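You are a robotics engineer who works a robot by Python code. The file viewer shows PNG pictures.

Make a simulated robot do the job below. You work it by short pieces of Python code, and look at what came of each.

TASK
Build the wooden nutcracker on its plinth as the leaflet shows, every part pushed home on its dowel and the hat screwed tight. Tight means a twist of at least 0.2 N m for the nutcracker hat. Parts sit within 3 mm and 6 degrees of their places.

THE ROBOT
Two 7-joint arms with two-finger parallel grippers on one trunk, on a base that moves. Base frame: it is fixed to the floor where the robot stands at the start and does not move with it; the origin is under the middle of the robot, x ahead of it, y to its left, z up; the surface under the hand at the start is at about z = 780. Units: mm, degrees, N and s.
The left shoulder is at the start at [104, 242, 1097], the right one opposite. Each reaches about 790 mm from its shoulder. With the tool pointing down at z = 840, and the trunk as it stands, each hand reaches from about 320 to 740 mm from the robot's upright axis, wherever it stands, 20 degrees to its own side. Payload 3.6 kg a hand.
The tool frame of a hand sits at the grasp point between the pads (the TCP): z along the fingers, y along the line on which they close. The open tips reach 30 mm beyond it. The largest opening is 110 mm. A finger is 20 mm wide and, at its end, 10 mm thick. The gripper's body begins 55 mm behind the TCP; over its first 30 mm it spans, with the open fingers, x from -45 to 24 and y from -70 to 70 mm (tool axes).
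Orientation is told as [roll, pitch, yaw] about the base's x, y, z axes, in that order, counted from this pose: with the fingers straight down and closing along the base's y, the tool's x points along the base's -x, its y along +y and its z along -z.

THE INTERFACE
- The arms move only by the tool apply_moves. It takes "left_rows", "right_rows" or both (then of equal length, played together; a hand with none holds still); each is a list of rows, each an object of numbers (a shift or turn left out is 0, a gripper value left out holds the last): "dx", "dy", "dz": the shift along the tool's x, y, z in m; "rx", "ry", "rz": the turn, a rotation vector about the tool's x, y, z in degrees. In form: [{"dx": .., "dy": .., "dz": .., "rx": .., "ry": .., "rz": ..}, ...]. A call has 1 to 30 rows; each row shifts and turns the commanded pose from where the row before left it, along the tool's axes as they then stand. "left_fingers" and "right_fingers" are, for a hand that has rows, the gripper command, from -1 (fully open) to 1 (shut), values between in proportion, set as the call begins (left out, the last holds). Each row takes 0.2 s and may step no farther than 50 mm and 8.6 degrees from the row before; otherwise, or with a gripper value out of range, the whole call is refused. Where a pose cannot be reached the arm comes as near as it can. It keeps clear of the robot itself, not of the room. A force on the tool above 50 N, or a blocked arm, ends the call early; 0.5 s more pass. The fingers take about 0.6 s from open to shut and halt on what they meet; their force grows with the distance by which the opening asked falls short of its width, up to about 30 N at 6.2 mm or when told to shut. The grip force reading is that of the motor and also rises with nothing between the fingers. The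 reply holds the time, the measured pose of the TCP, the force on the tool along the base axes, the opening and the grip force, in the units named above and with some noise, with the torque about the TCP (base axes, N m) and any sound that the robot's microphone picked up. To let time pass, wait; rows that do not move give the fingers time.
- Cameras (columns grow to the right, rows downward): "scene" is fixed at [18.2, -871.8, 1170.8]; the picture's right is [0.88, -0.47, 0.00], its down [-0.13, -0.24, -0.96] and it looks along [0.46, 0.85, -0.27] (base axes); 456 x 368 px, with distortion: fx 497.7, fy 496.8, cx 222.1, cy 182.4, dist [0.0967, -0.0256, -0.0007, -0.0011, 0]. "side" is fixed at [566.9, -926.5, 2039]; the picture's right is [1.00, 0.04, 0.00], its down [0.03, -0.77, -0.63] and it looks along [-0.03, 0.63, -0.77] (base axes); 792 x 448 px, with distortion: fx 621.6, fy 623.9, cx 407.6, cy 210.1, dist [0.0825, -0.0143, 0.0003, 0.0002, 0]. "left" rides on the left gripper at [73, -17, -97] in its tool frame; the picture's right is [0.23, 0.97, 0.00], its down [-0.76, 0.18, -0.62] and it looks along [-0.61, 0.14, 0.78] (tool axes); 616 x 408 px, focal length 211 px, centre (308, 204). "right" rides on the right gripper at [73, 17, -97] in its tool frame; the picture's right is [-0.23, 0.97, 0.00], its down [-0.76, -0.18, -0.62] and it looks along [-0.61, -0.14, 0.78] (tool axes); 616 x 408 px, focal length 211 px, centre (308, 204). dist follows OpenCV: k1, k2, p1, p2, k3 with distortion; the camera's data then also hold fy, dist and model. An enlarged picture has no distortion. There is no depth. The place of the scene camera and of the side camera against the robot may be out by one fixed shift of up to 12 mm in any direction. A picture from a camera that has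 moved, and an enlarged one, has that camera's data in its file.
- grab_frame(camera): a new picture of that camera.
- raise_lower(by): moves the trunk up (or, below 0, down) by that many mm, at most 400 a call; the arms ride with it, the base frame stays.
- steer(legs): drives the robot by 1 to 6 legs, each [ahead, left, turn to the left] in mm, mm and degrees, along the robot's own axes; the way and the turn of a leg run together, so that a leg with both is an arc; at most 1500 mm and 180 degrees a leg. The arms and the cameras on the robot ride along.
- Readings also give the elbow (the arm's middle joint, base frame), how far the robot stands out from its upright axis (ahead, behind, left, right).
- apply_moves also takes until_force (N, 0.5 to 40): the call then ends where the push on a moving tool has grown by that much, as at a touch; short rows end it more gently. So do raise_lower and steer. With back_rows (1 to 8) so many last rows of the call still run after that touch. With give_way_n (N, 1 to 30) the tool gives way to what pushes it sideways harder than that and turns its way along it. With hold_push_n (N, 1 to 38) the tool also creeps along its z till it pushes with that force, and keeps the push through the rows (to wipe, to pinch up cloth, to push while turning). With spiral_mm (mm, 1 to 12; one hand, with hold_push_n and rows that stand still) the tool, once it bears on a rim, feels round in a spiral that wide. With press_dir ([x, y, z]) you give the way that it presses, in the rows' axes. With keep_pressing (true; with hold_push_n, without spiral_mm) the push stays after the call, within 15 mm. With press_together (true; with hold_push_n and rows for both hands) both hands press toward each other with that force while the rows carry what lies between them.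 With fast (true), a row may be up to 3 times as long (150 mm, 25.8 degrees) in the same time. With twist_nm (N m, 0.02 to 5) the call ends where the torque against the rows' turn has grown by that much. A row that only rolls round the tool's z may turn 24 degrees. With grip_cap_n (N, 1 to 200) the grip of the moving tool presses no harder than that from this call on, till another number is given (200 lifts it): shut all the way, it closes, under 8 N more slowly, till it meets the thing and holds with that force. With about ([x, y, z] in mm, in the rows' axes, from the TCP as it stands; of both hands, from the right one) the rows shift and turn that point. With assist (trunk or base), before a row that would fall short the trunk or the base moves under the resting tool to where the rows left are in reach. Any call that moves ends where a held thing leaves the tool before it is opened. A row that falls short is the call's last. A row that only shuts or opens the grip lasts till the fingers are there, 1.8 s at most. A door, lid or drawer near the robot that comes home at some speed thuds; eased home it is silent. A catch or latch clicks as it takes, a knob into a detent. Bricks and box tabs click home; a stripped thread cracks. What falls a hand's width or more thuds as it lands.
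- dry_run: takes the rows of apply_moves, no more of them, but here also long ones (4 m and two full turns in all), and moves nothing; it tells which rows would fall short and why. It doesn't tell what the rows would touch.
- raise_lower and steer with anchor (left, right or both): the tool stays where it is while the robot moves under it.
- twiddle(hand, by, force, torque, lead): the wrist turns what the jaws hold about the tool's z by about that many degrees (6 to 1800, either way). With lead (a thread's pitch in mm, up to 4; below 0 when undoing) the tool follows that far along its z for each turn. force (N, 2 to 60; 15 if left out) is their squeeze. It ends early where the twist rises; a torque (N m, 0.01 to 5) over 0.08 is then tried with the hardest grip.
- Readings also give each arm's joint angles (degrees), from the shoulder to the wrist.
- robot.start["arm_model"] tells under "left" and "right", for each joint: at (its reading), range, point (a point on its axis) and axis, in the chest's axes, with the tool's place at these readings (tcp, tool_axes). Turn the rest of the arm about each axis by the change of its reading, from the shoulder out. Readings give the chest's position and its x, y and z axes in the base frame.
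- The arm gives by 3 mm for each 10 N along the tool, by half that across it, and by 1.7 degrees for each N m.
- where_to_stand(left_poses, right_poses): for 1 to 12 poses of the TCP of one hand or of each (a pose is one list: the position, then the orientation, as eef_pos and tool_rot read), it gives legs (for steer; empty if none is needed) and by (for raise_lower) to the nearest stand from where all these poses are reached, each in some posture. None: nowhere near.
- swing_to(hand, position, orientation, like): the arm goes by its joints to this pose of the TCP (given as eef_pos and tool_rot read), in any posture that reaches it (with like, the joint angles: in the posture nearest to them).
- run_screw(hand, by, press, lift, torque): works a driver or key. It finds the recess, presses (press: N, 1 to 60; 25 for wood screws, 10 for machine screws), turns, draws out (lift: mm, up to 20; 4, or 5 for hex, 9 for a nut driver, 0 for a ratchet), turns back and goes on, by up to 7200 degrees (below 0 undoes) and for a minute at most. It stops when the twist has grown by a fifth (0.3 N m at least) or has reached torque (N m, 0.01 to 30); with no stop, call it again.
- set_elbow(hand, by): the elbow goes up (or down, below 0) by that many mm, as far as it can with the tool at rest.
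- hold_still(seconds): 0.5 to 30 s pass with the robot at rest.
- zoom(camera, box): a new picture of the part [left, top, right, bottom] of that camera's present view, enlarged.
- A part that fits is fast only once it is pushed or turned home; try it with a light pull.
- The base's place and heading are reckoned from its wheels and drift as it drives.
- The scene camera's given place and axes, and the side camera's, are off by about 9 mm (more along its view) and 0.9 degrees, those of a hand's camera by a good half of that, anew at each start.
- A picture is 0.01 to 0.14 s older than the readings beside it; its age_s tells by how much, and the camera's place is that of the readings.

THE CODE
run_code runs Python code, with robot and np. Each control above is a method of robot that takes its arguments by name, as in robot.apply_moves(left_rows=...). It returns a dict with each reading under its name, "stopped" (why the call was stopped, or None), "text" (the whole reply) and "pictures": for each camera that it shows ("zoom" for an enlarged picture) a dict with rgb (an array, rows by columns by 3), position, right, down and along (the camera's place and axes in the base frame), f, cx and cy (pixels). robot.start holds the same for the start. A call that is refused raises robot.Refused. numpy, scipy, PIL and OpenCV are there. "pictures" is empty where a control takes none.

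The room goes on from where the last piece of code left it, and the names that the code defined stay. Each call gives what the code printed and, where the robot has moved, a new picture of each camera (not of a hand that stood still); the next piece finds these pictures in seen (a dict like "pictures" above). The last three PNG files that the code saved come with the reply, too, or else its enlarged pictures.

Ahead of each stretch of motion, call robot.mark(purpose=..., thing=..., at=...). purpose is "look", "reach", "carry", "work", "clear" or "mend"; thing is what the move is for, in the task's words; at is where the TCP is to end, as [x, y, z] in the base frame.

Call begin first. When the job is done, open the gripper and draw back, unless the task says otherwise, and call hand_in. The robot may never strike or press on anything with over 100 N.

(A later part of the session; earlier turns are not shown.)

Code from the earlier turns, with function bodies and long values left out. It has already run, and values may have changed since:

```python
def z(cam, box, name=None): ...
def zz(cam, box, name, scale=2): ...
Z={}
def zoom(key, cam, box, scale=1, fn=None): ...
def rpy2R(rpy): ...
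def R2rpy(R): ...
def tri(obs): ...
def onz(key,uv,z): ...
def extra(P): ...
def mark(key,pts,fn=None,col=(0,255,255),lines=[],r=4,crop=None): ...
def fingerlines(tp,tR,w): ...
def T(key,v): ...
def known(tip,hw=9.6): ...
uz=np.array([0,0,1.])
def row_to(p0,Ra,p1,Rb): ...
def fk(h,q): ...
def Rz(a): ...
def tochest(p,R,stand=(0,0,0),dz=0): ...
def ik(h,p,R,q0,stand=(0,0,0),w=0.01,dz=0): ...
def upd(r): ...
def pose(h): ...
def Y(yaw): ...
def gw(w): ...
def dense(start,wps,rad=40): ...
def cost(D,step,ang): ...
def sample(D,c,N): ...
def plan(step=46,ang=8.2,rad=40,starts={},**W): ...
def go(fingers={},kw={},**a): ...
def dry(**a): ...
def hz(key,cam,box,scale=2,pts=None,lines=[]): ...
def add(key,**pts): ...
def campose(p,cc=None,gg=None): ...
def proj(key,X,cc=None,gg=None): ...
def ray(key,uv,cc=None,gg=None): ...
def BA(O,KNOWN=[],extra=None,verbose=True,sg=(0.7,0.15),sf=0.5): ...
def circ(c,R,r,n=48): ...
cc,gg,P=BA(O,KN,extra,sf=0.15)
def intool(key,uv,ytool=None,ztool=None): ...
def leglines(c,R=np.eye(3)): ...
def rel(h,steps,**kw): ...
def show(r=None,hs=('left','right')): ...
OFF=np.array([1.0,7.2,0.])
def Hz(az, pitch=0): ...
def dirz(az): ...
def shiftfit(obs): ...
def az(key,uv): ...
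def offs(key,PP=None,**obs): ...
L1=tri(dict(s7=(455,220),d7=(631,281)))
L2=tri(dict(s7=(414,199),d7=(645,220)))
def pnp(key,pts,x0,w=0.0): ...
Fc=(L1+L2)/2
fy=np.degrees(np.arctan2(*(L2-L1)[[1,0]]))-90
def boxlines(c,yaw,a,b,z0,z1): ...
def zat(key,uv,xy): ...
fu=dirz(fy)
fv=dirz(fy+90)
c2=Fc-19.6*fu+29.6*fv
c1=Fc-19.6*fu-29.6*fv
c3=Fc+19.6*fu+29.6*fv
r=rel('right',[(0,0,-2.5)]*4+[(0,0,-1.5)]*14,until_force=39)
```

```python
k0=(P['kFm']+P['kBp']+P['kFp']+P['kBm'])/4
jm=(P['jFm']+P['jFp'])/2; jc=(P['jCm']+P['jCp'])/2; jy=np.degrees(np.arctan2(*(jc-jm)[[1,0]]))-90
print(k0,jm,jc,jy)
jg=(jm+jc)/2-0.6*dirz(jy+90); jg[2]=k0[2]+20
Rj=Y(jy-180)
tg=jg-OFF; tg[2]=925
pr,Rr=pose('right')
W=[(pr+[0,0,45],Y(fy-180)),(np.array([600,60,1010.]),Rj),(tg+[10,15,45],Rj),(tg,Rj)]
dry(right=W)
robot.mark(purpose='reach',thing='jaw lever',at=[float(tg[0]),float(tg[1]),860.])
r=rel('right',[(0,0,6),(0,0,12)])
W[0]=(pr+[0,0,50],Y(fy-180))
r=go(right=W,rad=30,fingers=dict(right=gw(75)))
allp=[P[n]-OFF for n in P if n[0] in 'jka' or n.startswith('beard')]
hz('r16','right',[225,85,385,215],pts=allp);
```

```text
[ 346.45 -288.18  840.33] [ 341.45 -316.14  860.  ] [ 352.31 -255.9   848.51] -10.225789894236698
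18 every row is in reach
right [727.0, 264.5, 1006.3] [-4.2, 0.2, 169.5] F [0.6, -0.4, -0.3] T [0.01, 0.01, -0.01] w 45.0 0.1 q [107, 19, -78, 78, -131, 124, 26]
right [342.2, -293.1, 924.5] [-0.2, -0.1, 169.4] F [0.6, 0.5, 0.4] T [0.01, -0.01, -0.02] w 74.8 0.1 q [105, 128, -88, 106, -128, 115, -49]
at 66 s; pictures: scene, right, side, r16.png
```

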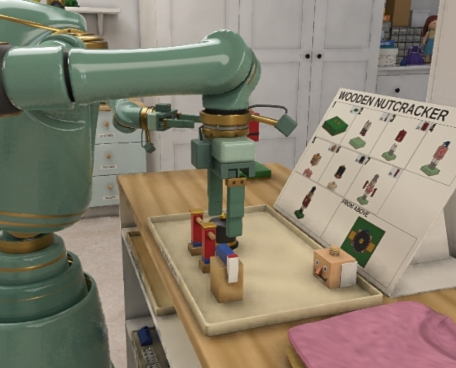

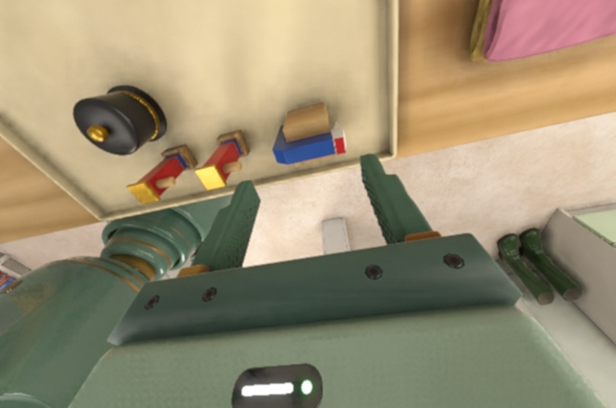

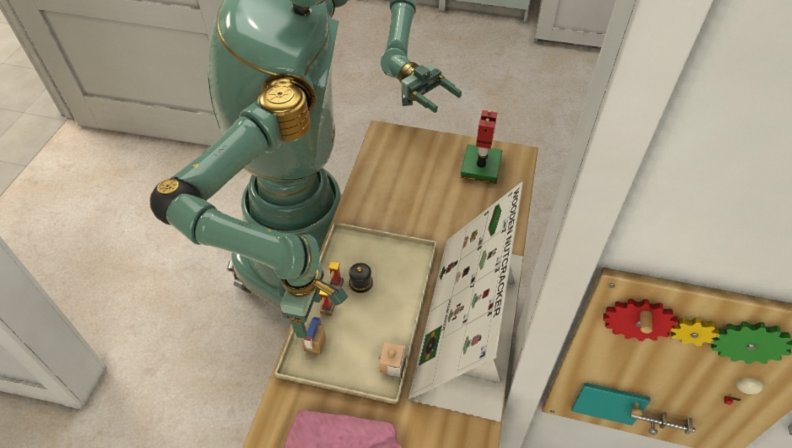

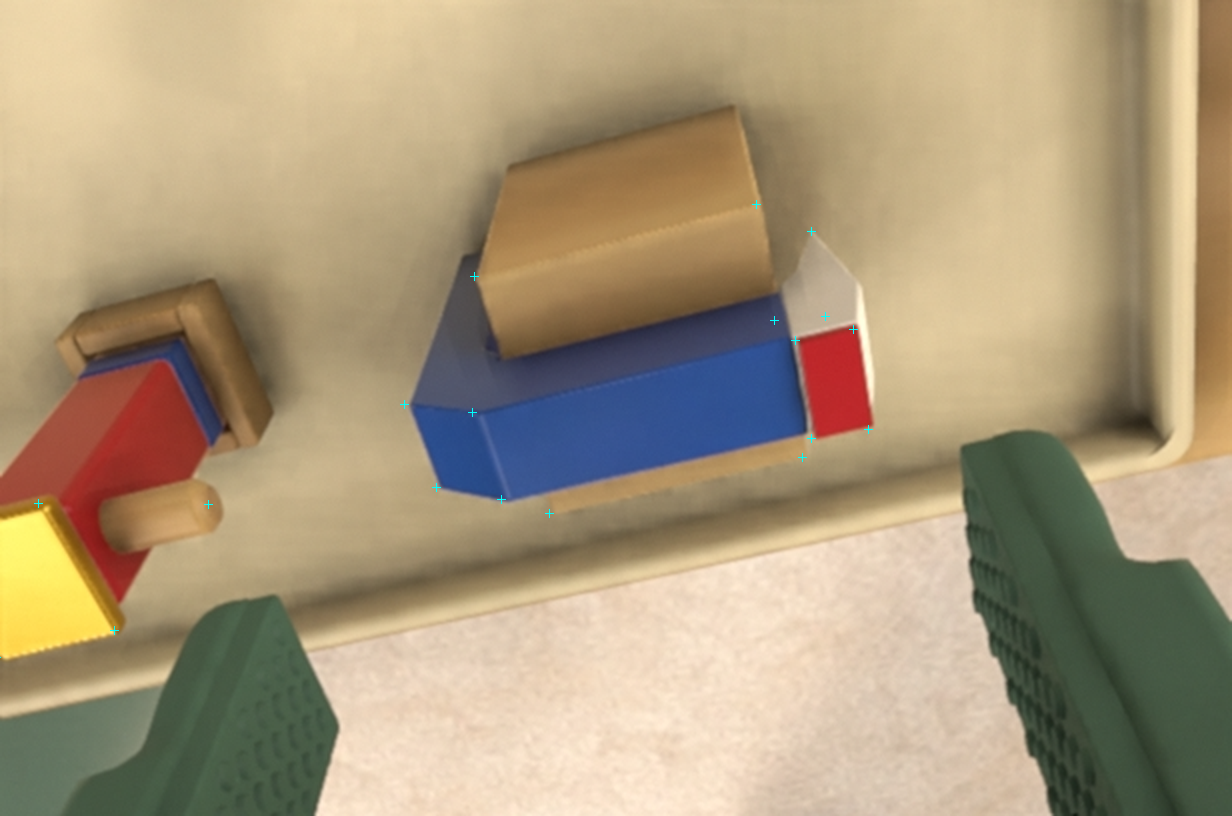

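```python
o=offs('r16',jCp=(411,405),jCm=(440,488),jBp=(478,411),jBm=(508,500),jFp=(858,325),jFm=(873,424),jRp=(799,339),jRm=(812,437),kBp=(478,281),kFp=(761,205),beardp=(813,232))
tg=jg-o
r=go(right=[(tg+[0,0,50],Rj),(tg,Rj)],step=25)
r=upd(robot.apply_moves(right_rows=[{}],right_fingers=1)); show(r,['right'])
hz('r17','right',[215,110,395,260]); hz('s17','scene',[195,230,275,310]);
```

```text
offset [1.37 7.62 0.65] rms px 1.9809557772509017
right [346.7, -294.0, 859.5] [0.3, -0.3, 169.9] F [-0.7, -0.8, 1.1] T [0.01, -0.01, 0.01] w 74.8 0.0 q [111, 127, -101, 106, -129, 105, -44]
right [346.2, -294.3, 859.4] [0.4, -0.2, 169.8] F [0.4, -2.2, 1.2] T [0.0, -0.03, -0.02] w 63.1 30.9 q [111, 127, -101, 106, -129, 105, -44]
at 69 s; pictures: scene, right, side, r17.png, s17.png
```

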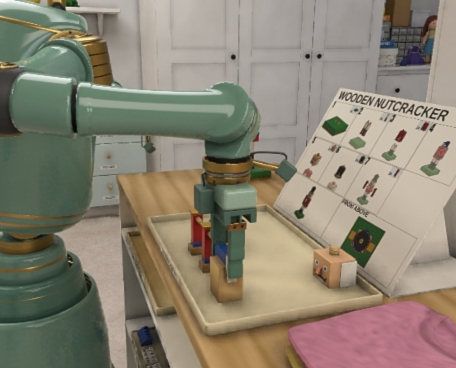

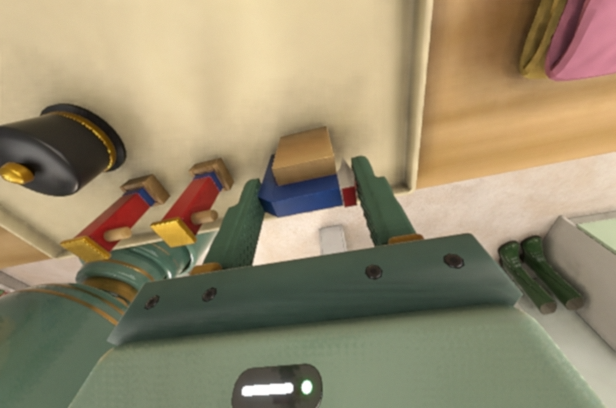

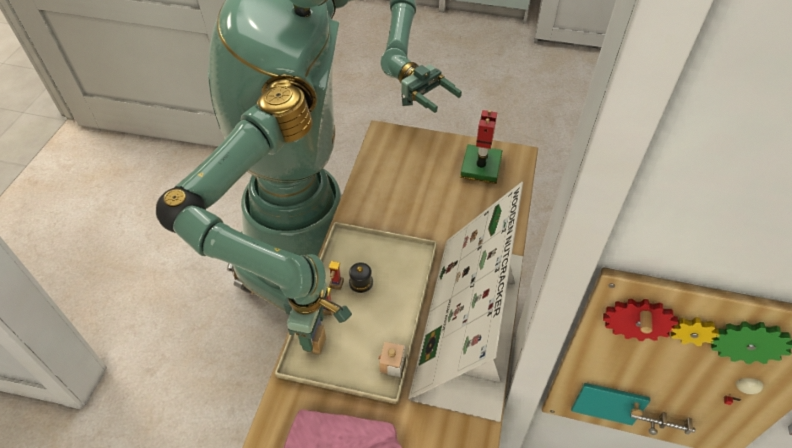

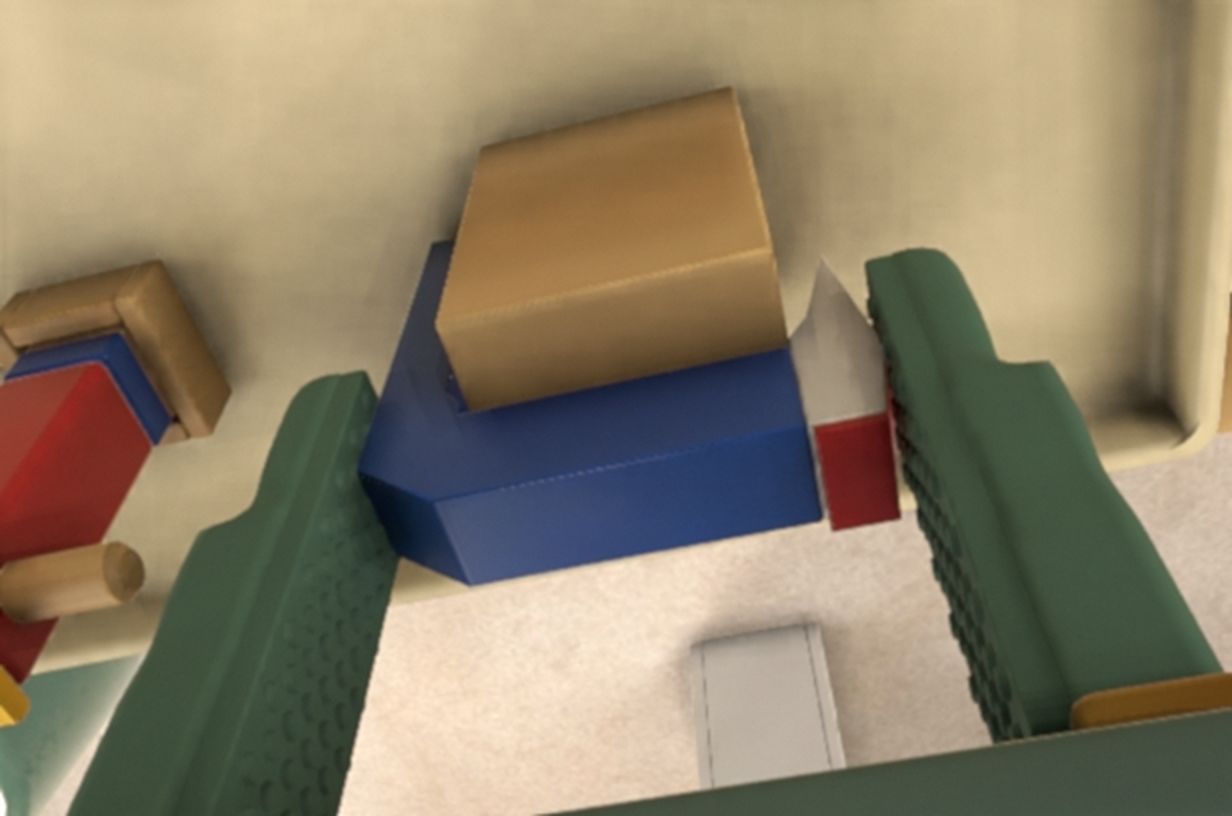

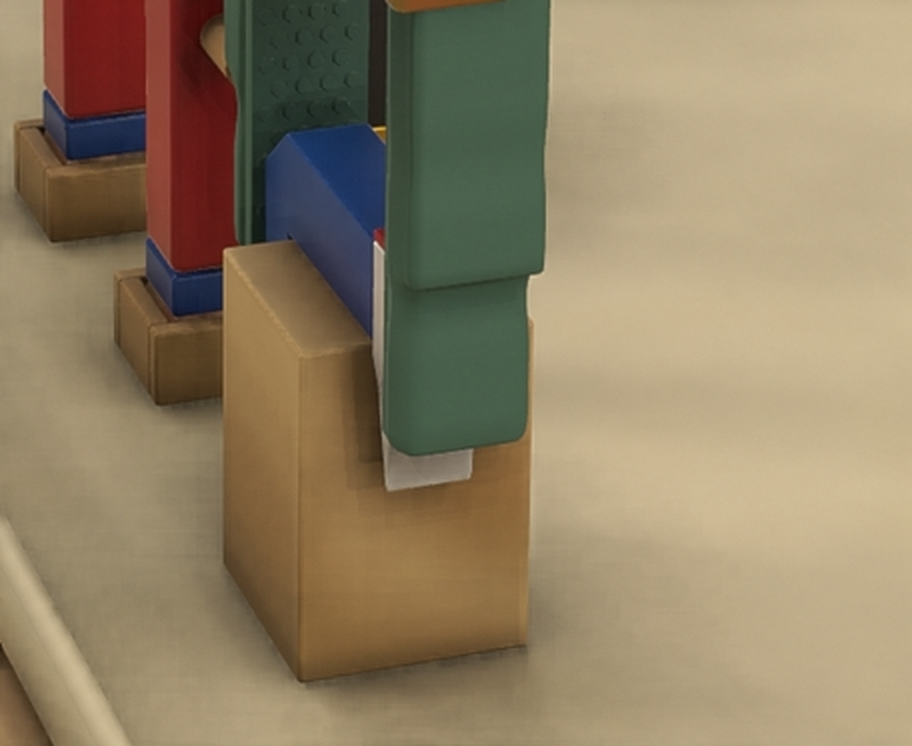

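```python
Rjf=Y(fy-270)
FR=Fc-np.array([0.0,6.6,0]); FR[2]=0      # figure axis in the hand's readings
tg=FR+(1.6+4)*fu+[0,0,1001]
pr,Rr=pose('right')
W=[(pr+[0,-0.8,85],Rj),(pr+[50,110,150],Y(-200)),(tg+[-35,-85,55],Y(fy-262)),(tg+[0,0,40],Rjf),(tg,Rjf)]
dry(right=W,rad=20)
robot.mark(purpose='carry',thing='jaw lever into the body slot',at=[float(tg[0]-4),float(tg[1]),952.])
r=rel('right',[(0,-0.8,4),(0,0,12),(0,0,20),(0,0,24)],until_force=8)
if not r['stopped']:
    r=go(right=W,rad=22)
    hz('r18','right',[225,95,395,250]); hz('s18','scene',[212,85,288,150]); hz('l18','left',[265,95,375,200]);
```

```text
20 every row is in reach
right [344.5, -296.0, 920.7] [0.4, -0.2, 169.8] F [-0.9, -0.3, -0.3] T [0.03, 0.0, 0.02] w 63.1 30.2 q [105, 127, -88, 106, -128, 114, -48]
right [732.6, 265.6, 1004.5] [-0.1, -0.4, 79.3] F [-1.1, 0.3, 0.5] T [-0.05, -0.01, -0.01] w 63.1 29.7 q [106, 16, -76, 74, -140, 131, 111]
at 76 s; pictures: scene, right, side, r18.png, s18.png, l18.png
```

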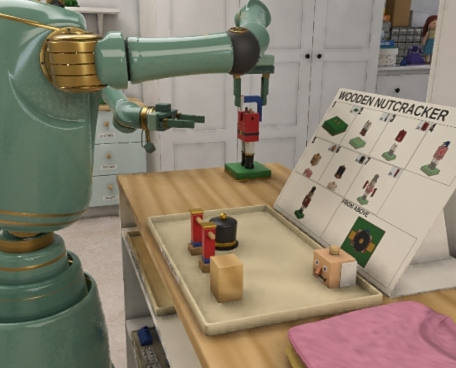

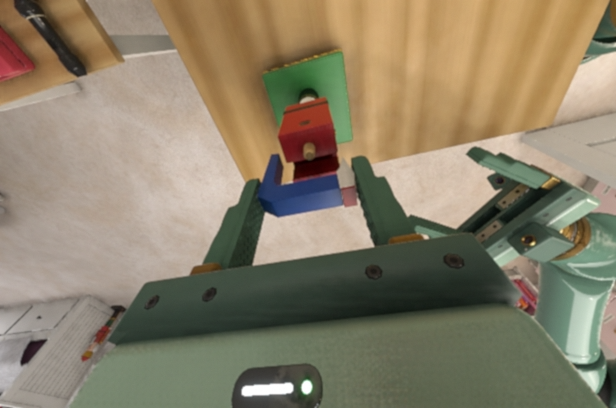

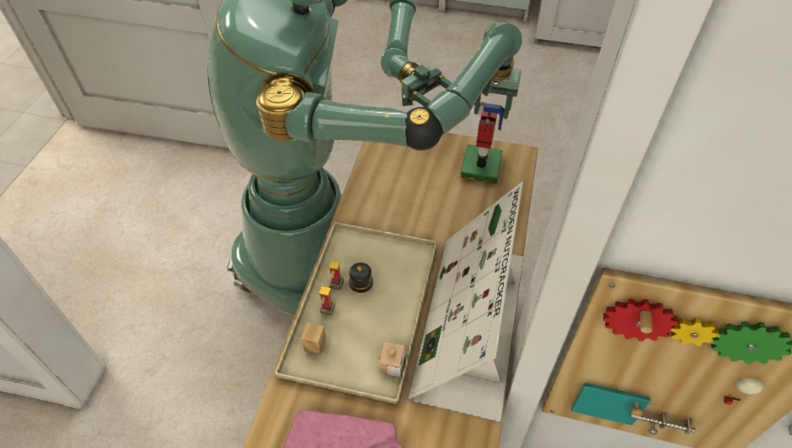

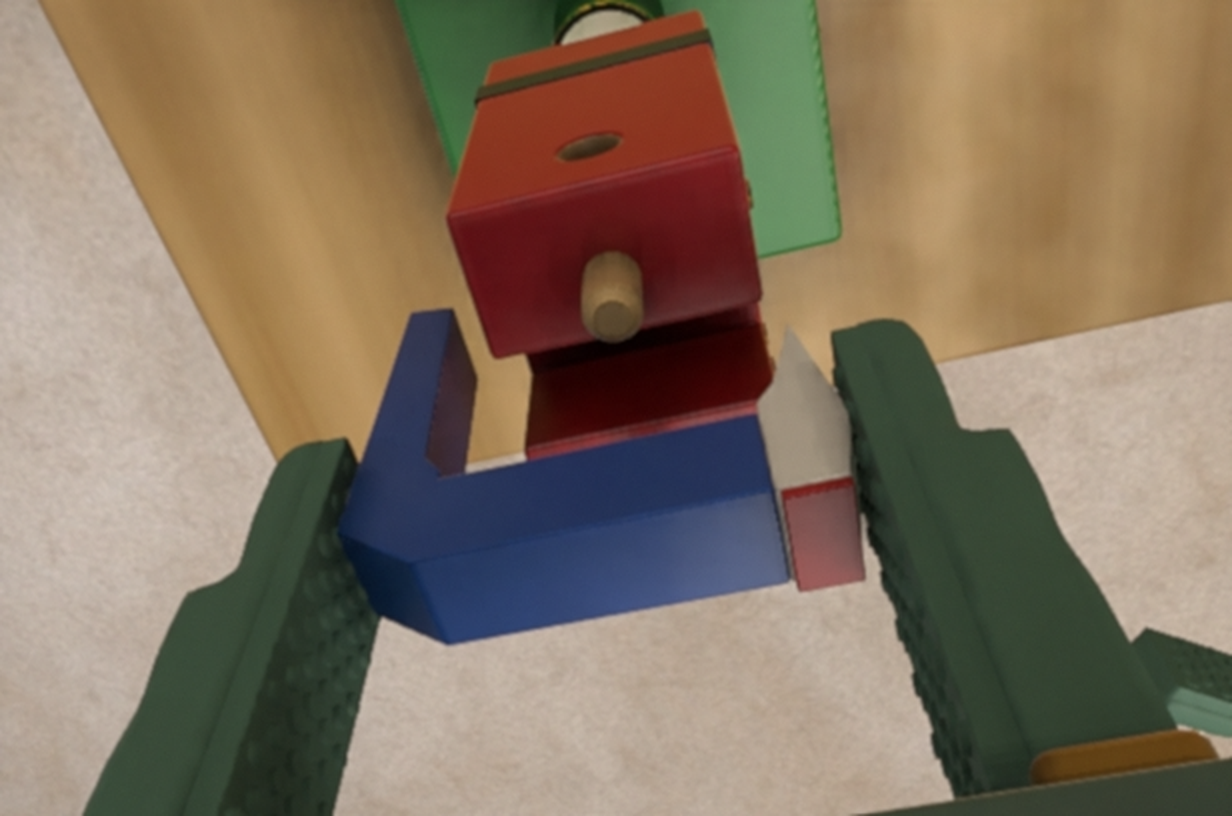

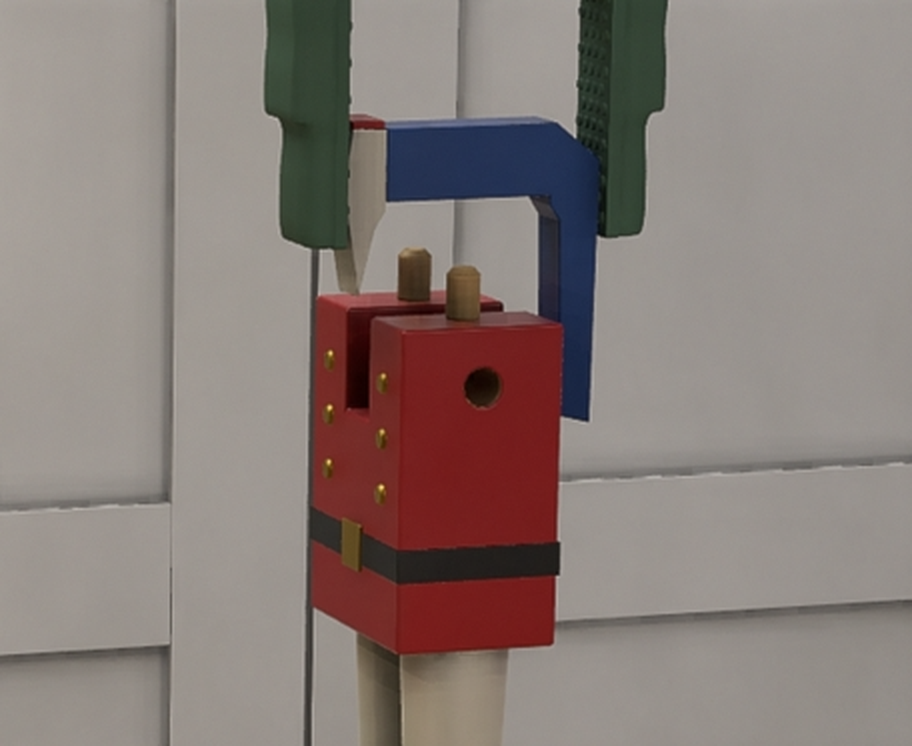

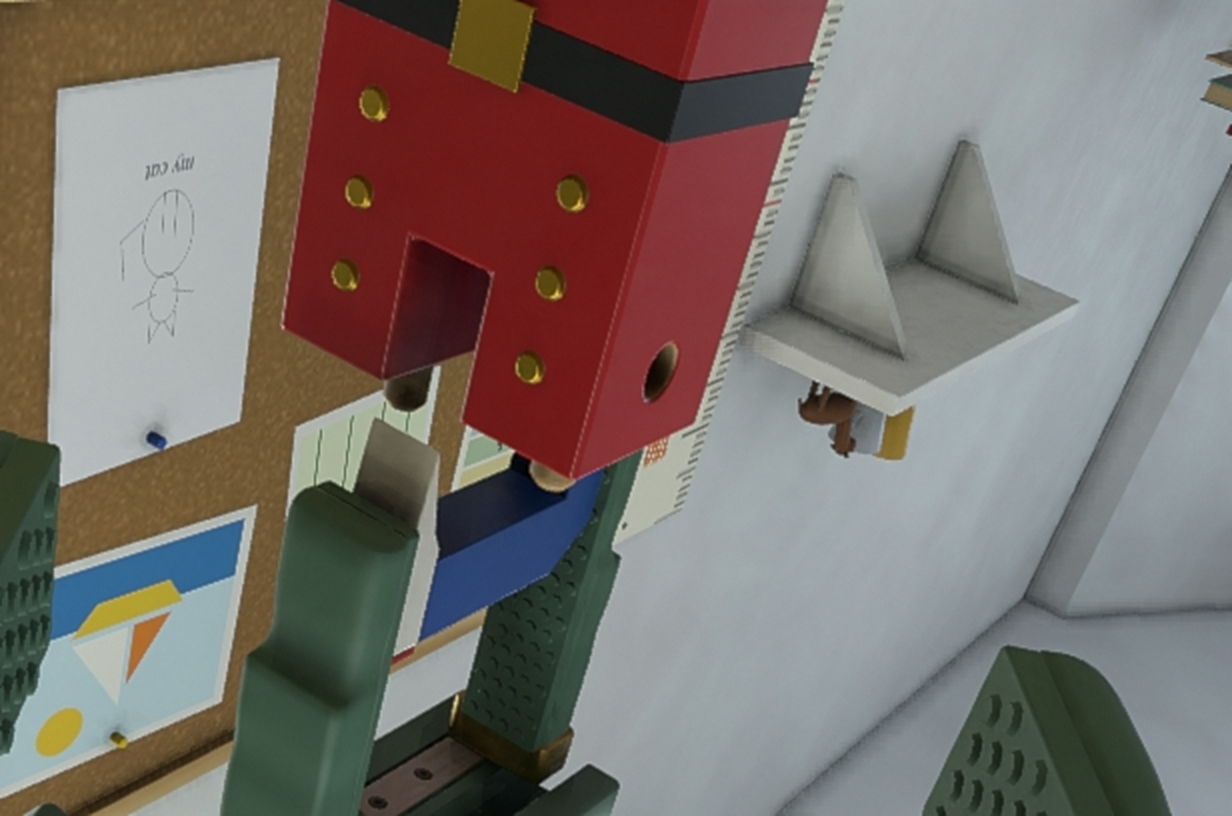

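```python
xj=pnp('r18',[((6.7,-32.65,-8),(338,534)),((6.7,-22.3,-16.7),(415,563)),((-6.7,-22.3,-16.7),(449,644)),((6.7,28.25,-19.5),(852,478)),((-6.7,28.25,-19.5),(865,580)),((6.7,20.9,-19.2),(783,490)),((-6.7,20.9,-19.2),(799,591)),((6.7,27.3,21),(791,326)),((6.7,-31.5,53.4),(412,313))],[0,0,20,0,0,0])
xb=pnp('r18',[((29.6,-19.6,0),(447,217)),((29.6,19.6,0),(739,148)),((8.3,-19.6,0),(496,358)),((8.3,19.6,0),(763,300)),((16,0,-12),(612,319)),((29.6,-19.6,75),(492,62)),((29.6,19.6,75),(700,12)),((30,0,13),(590,147))],[0,5,45,0,0,0],w=2)
Z['l18']['grp']=None
def tri2(s,l):
    A=np.zeros((3,3));b=np.zeros(3)
    for (c,d),o in((ray(*s),0),(ray(*l,gg={}),OFF)):
        M=np.eye(3)-np.outer(d,d); A+=M;b+=M@(c+o)
    return np.linalg.solve(A,b)
F3=np.array([fu,fv,uz])
print('beard tip',F3@(tri2(('s18',(358,295)),('l18',(374,418)))-Fc*[1,1,0]),F3@(tri2(('s18',(339,289)),('l18',(440,450)))-Fc*[1,1,0]))
print('slot',F3@(tri2(('s18',(371,320)),('l18',(385,379)))-Fc*[1,1,0]),F3@(tri2(('s18',(347,308)),('l18',(464,423)))-Fc*[1,1,0]))
```

```text
in tool [-2.48  0.98 20.81  1.   -0.19 -0.26] rms 2.5507196742436524
in tool [-2.29  5.29 47.46 -0.01  0.77  0.23] rms 1.0056735994317396
beard tip [-21.25  -2.64 961.41] [-21.14  10.56 960.96]
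slot [-18.43  -3.87 955.78] [-18.5   12.15 956.22]
at 76 s; pictures: none, as the robot has not moved
```

```python
r=rel('right',[-2.2*fu+[0,0,-4],-2.0*fu+[0,0,-5]]+[(0,0,-5)]*7+[(0,0,-3)]*5,until_force=9)
hz('s19','scene',[212,85,288,150]); hz('l19','left',[265,95,375,200]);
```

```text
STOPPED: stopped in row 8 (right hand): the force on the tool changed by as much as was asked; the commanded pose now lies on the row's line, as far along as the tool got
right [728.7, 268.2, 977.2] [-0.1, -0.4, 79.4] F [0.6, -0.3, 2.2] T [0.01, 0.0, 0.03] w 63.1 30.0 q [102, 16, -76, 76, -141, 129, 114]
at 78 s; pictures: scene, right, side, s19.png, l19.png
```

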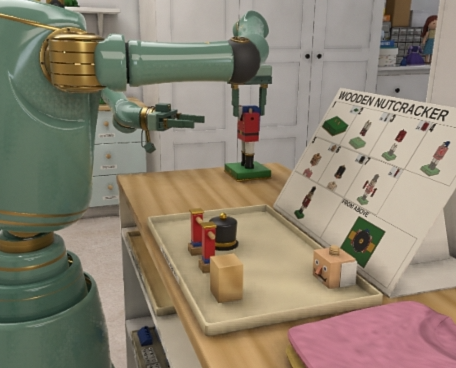

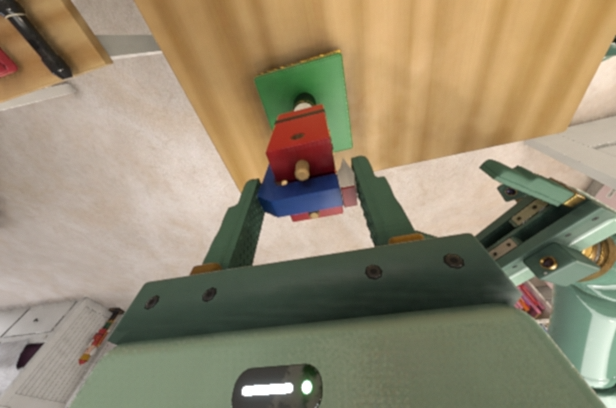

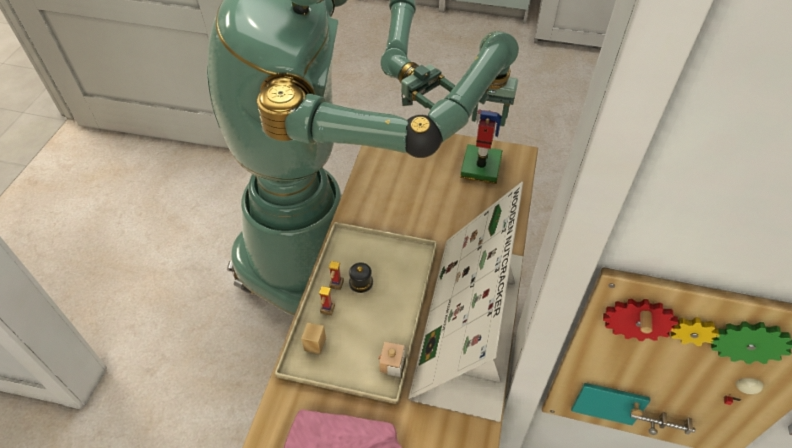

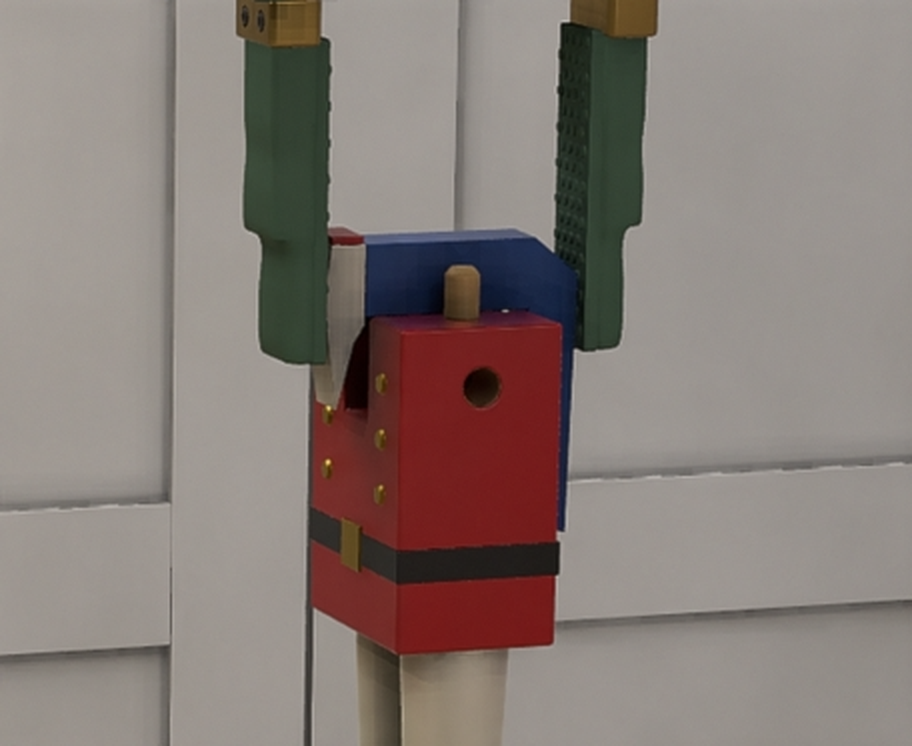

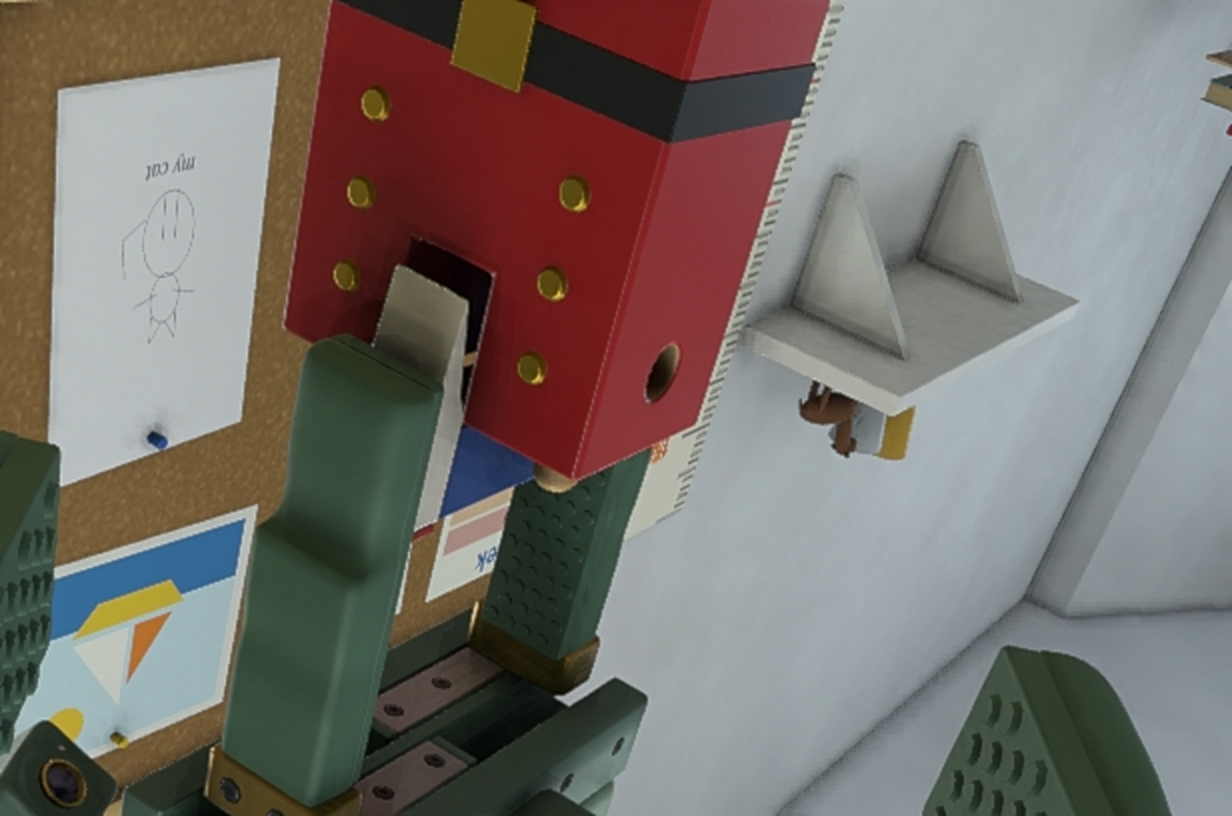

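```python
hz('r19','right',[245,125,375,230]); hz('d19','side',[440,85,540,150],1.5)
print('beard tip',F3@(tri2(('s19',(335,408)),('l19',(398,264)))-Fc*[1,1,0]),F3@(tri2(('s19',(316,401)),('l19',(467,301)))-Fc*[1,1,0]))
print('slot floor',F3@(tri2(('s19',(367,408)),('l19',(412,235)))-Fc*[1,1,0]),F3@(tri2(('s19',(343,398)),('l19',(495,272)))-Fc*[1,1,0]))
```

```text
beard tip [-25.72  -0.54 934.87] [-25.88  12.47 934.82]
slot floor [-18.61  -3.79 933.97] [-18.78  11.89 933.68]
at 78 s; pictures: r19.png, d19.png
```

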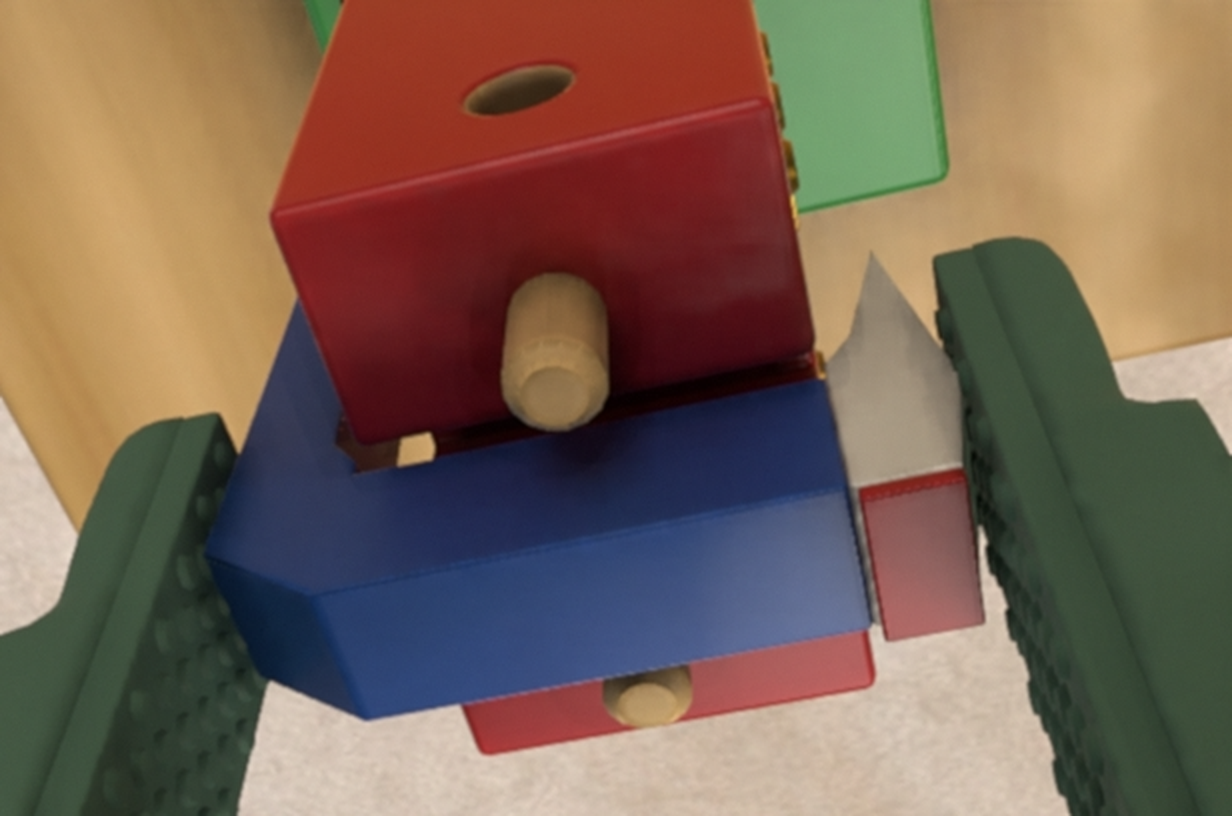

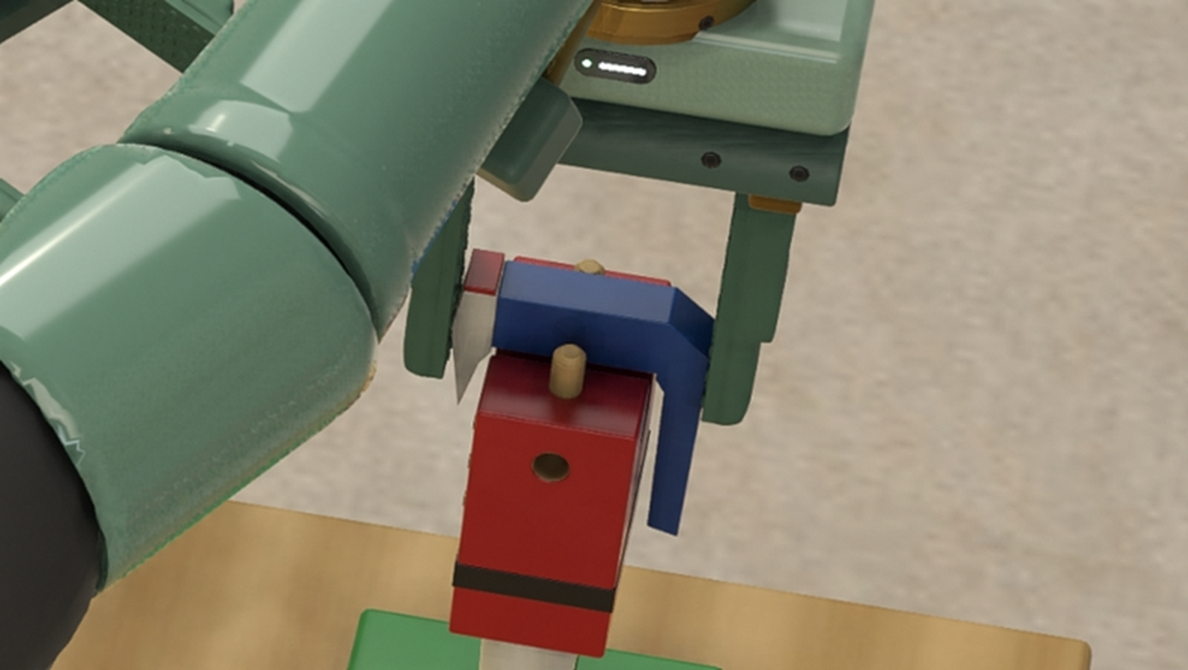

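```python
robot.mark(purpose='carry',thing='jaw lever into the body slot',at=[728.5,266.5,955.])
r=rel('right',[(0,0,2.0),-1.8*fv])
r=rel('right',[(0,0,-2),(0,0,-3)]+[(0,0,-4)]*4+[(0,0,-2.5)]*4,until_force=10)
hz('s20','scene',[212,85,288,150]); hz('r20','right',[235,125,385,250]);
```

```text
right [728.1, 267.6, 980.8] [-0.1, -0.4, 79.4] F [-0.8, 0.2, 0.5] T [-0.02, 0.03, 0.0] w 63.1 30.3 q [103, 16, -76, 76, -140, 129, 113]
STOPPED: stopped in row 10 (right hand): the force on the tool changed by as much as was asked; the commanded pose now lies on the row's line, as far along as the tool got
right [727.5, 267.7, 953.4] [-0.1, -0.4, 79.4] F [0.1, -0.3, 1.6] T [0.0, 0.02, 0.01] w 63.1 30.7 q [99, 17, -76, 77, -141, 126, 115]
at 81 s; pictures: scene, right, side, s20.png, r20.png
```

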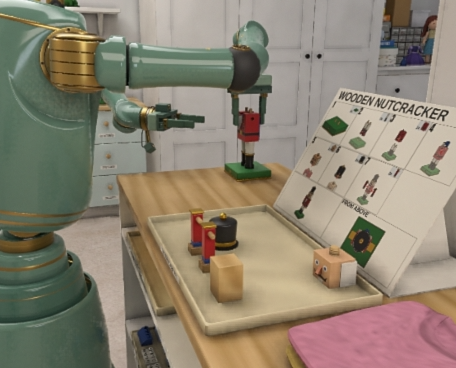

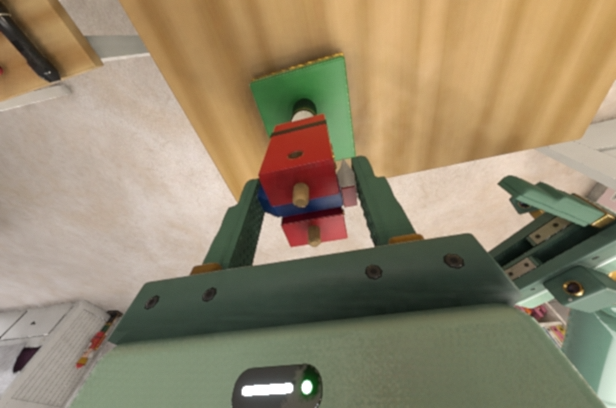

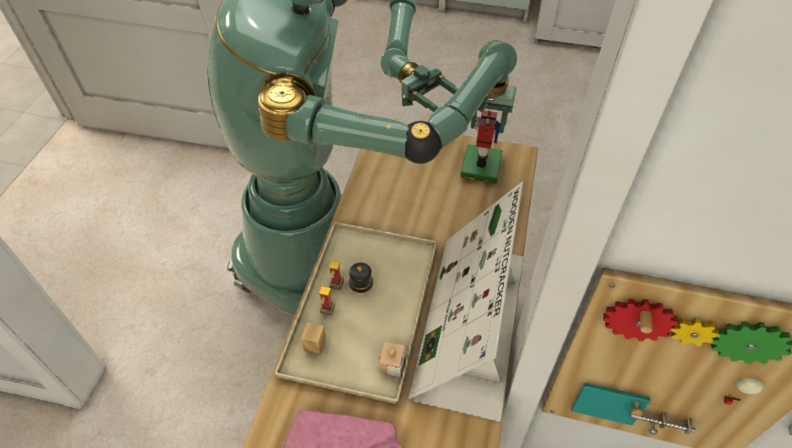

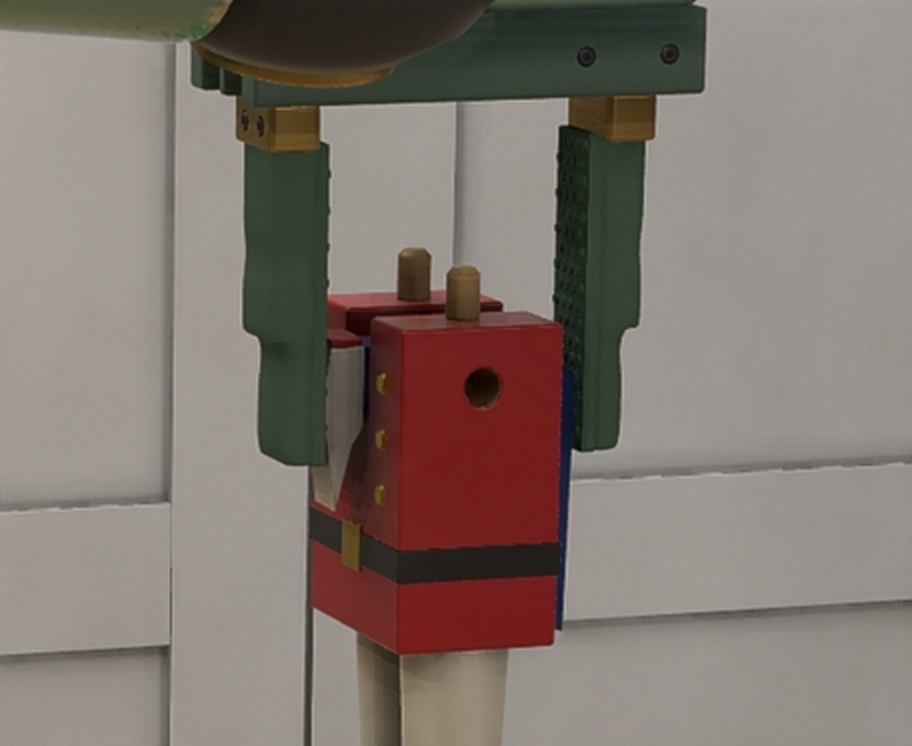

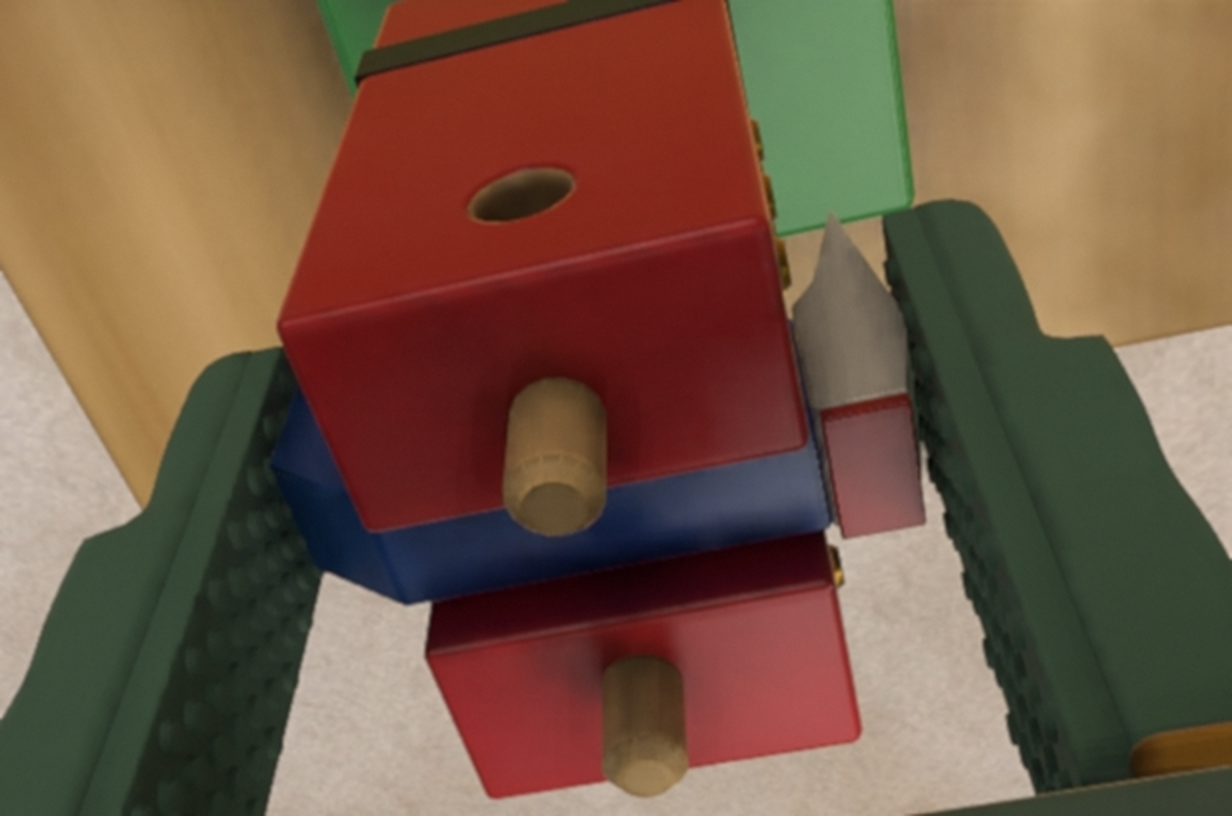

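```python
hc=(P['hFp']+P['hFm']+P['hBm']+P['hBp'])/4
hl=(P['hFp']-P['hFm']+P['hBp']-P['hBm']); hb=(P['hBp']-P['hFp']+P['hBm']-P['hFm'])
hy=(np.degrees(np.arctan2(hl[1],hl[0]))-90+np.degrees(np.arctan2(hb[1],hb[0])))/2; print(hc,P['stud'],hy,np.linalg.norm(hl)/2,np.linalg.norm(hb)/2)
Rh=Y(hy-180); tg=hc-OFF; tg[2]=895
pr,Rr=pose('right')
W=[(pr+[0,0,70],Rr),(np.array([640,90,1030.]),Y(-245)),(np.array([540,-200,985.]),Y(-198)),(tg+[0,0,35],Rh),(tg,Rh)]
dry(right=W,rad=25)
robot.mark(purpose='clear',thing='jaw lever',at=[float(pr[0]),float(pr[1]),1020.])
r=rel('right',[(0,0,0.3)],right_fingers=gw(76))
robot.mark(purpose='reach',thing='head',at=[float(tg[0]),float(tg[1]),825.])
r=go(right=W,rad=25,fingers=dict(right=gw(70)))
allp=[P[n]-OFF for n in P if n[0] in 'h' or n=='stud']
hz('r21','right',[235,95,385,215],pts=allp); hz('l21','left',[265,55,375,175]); hz('d21','side',[440,85,540,190],1.5);
```

```text
[ 517.98 -324.05  827.75] [ 517.72 -323.9   840.35] -8.569427819215257 48.71787056448006 42.67991404160194
19 every row is in reach
right [727.2, 267.9, 953.6] [-0.1, -0.3, 79.4] F [-0.3, -0.2, 0.6] T [0.04, 0.01, -0.01] w 76.0 0.1 q [99, 17, -76, 77, -141, 127, 115]
right [519.7, -333.5, 898.1] [0.3, 0.2, 171.7] F [-0.4, 1.5, -0.2] T [0.01, 0.02, 0.01] w 70.2 0.0 q [106, 94, -96, 76, -123, 106, -44]
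at 86 s; pictures: scene, right, left, side, r21.png, l21.png, d21.png
```

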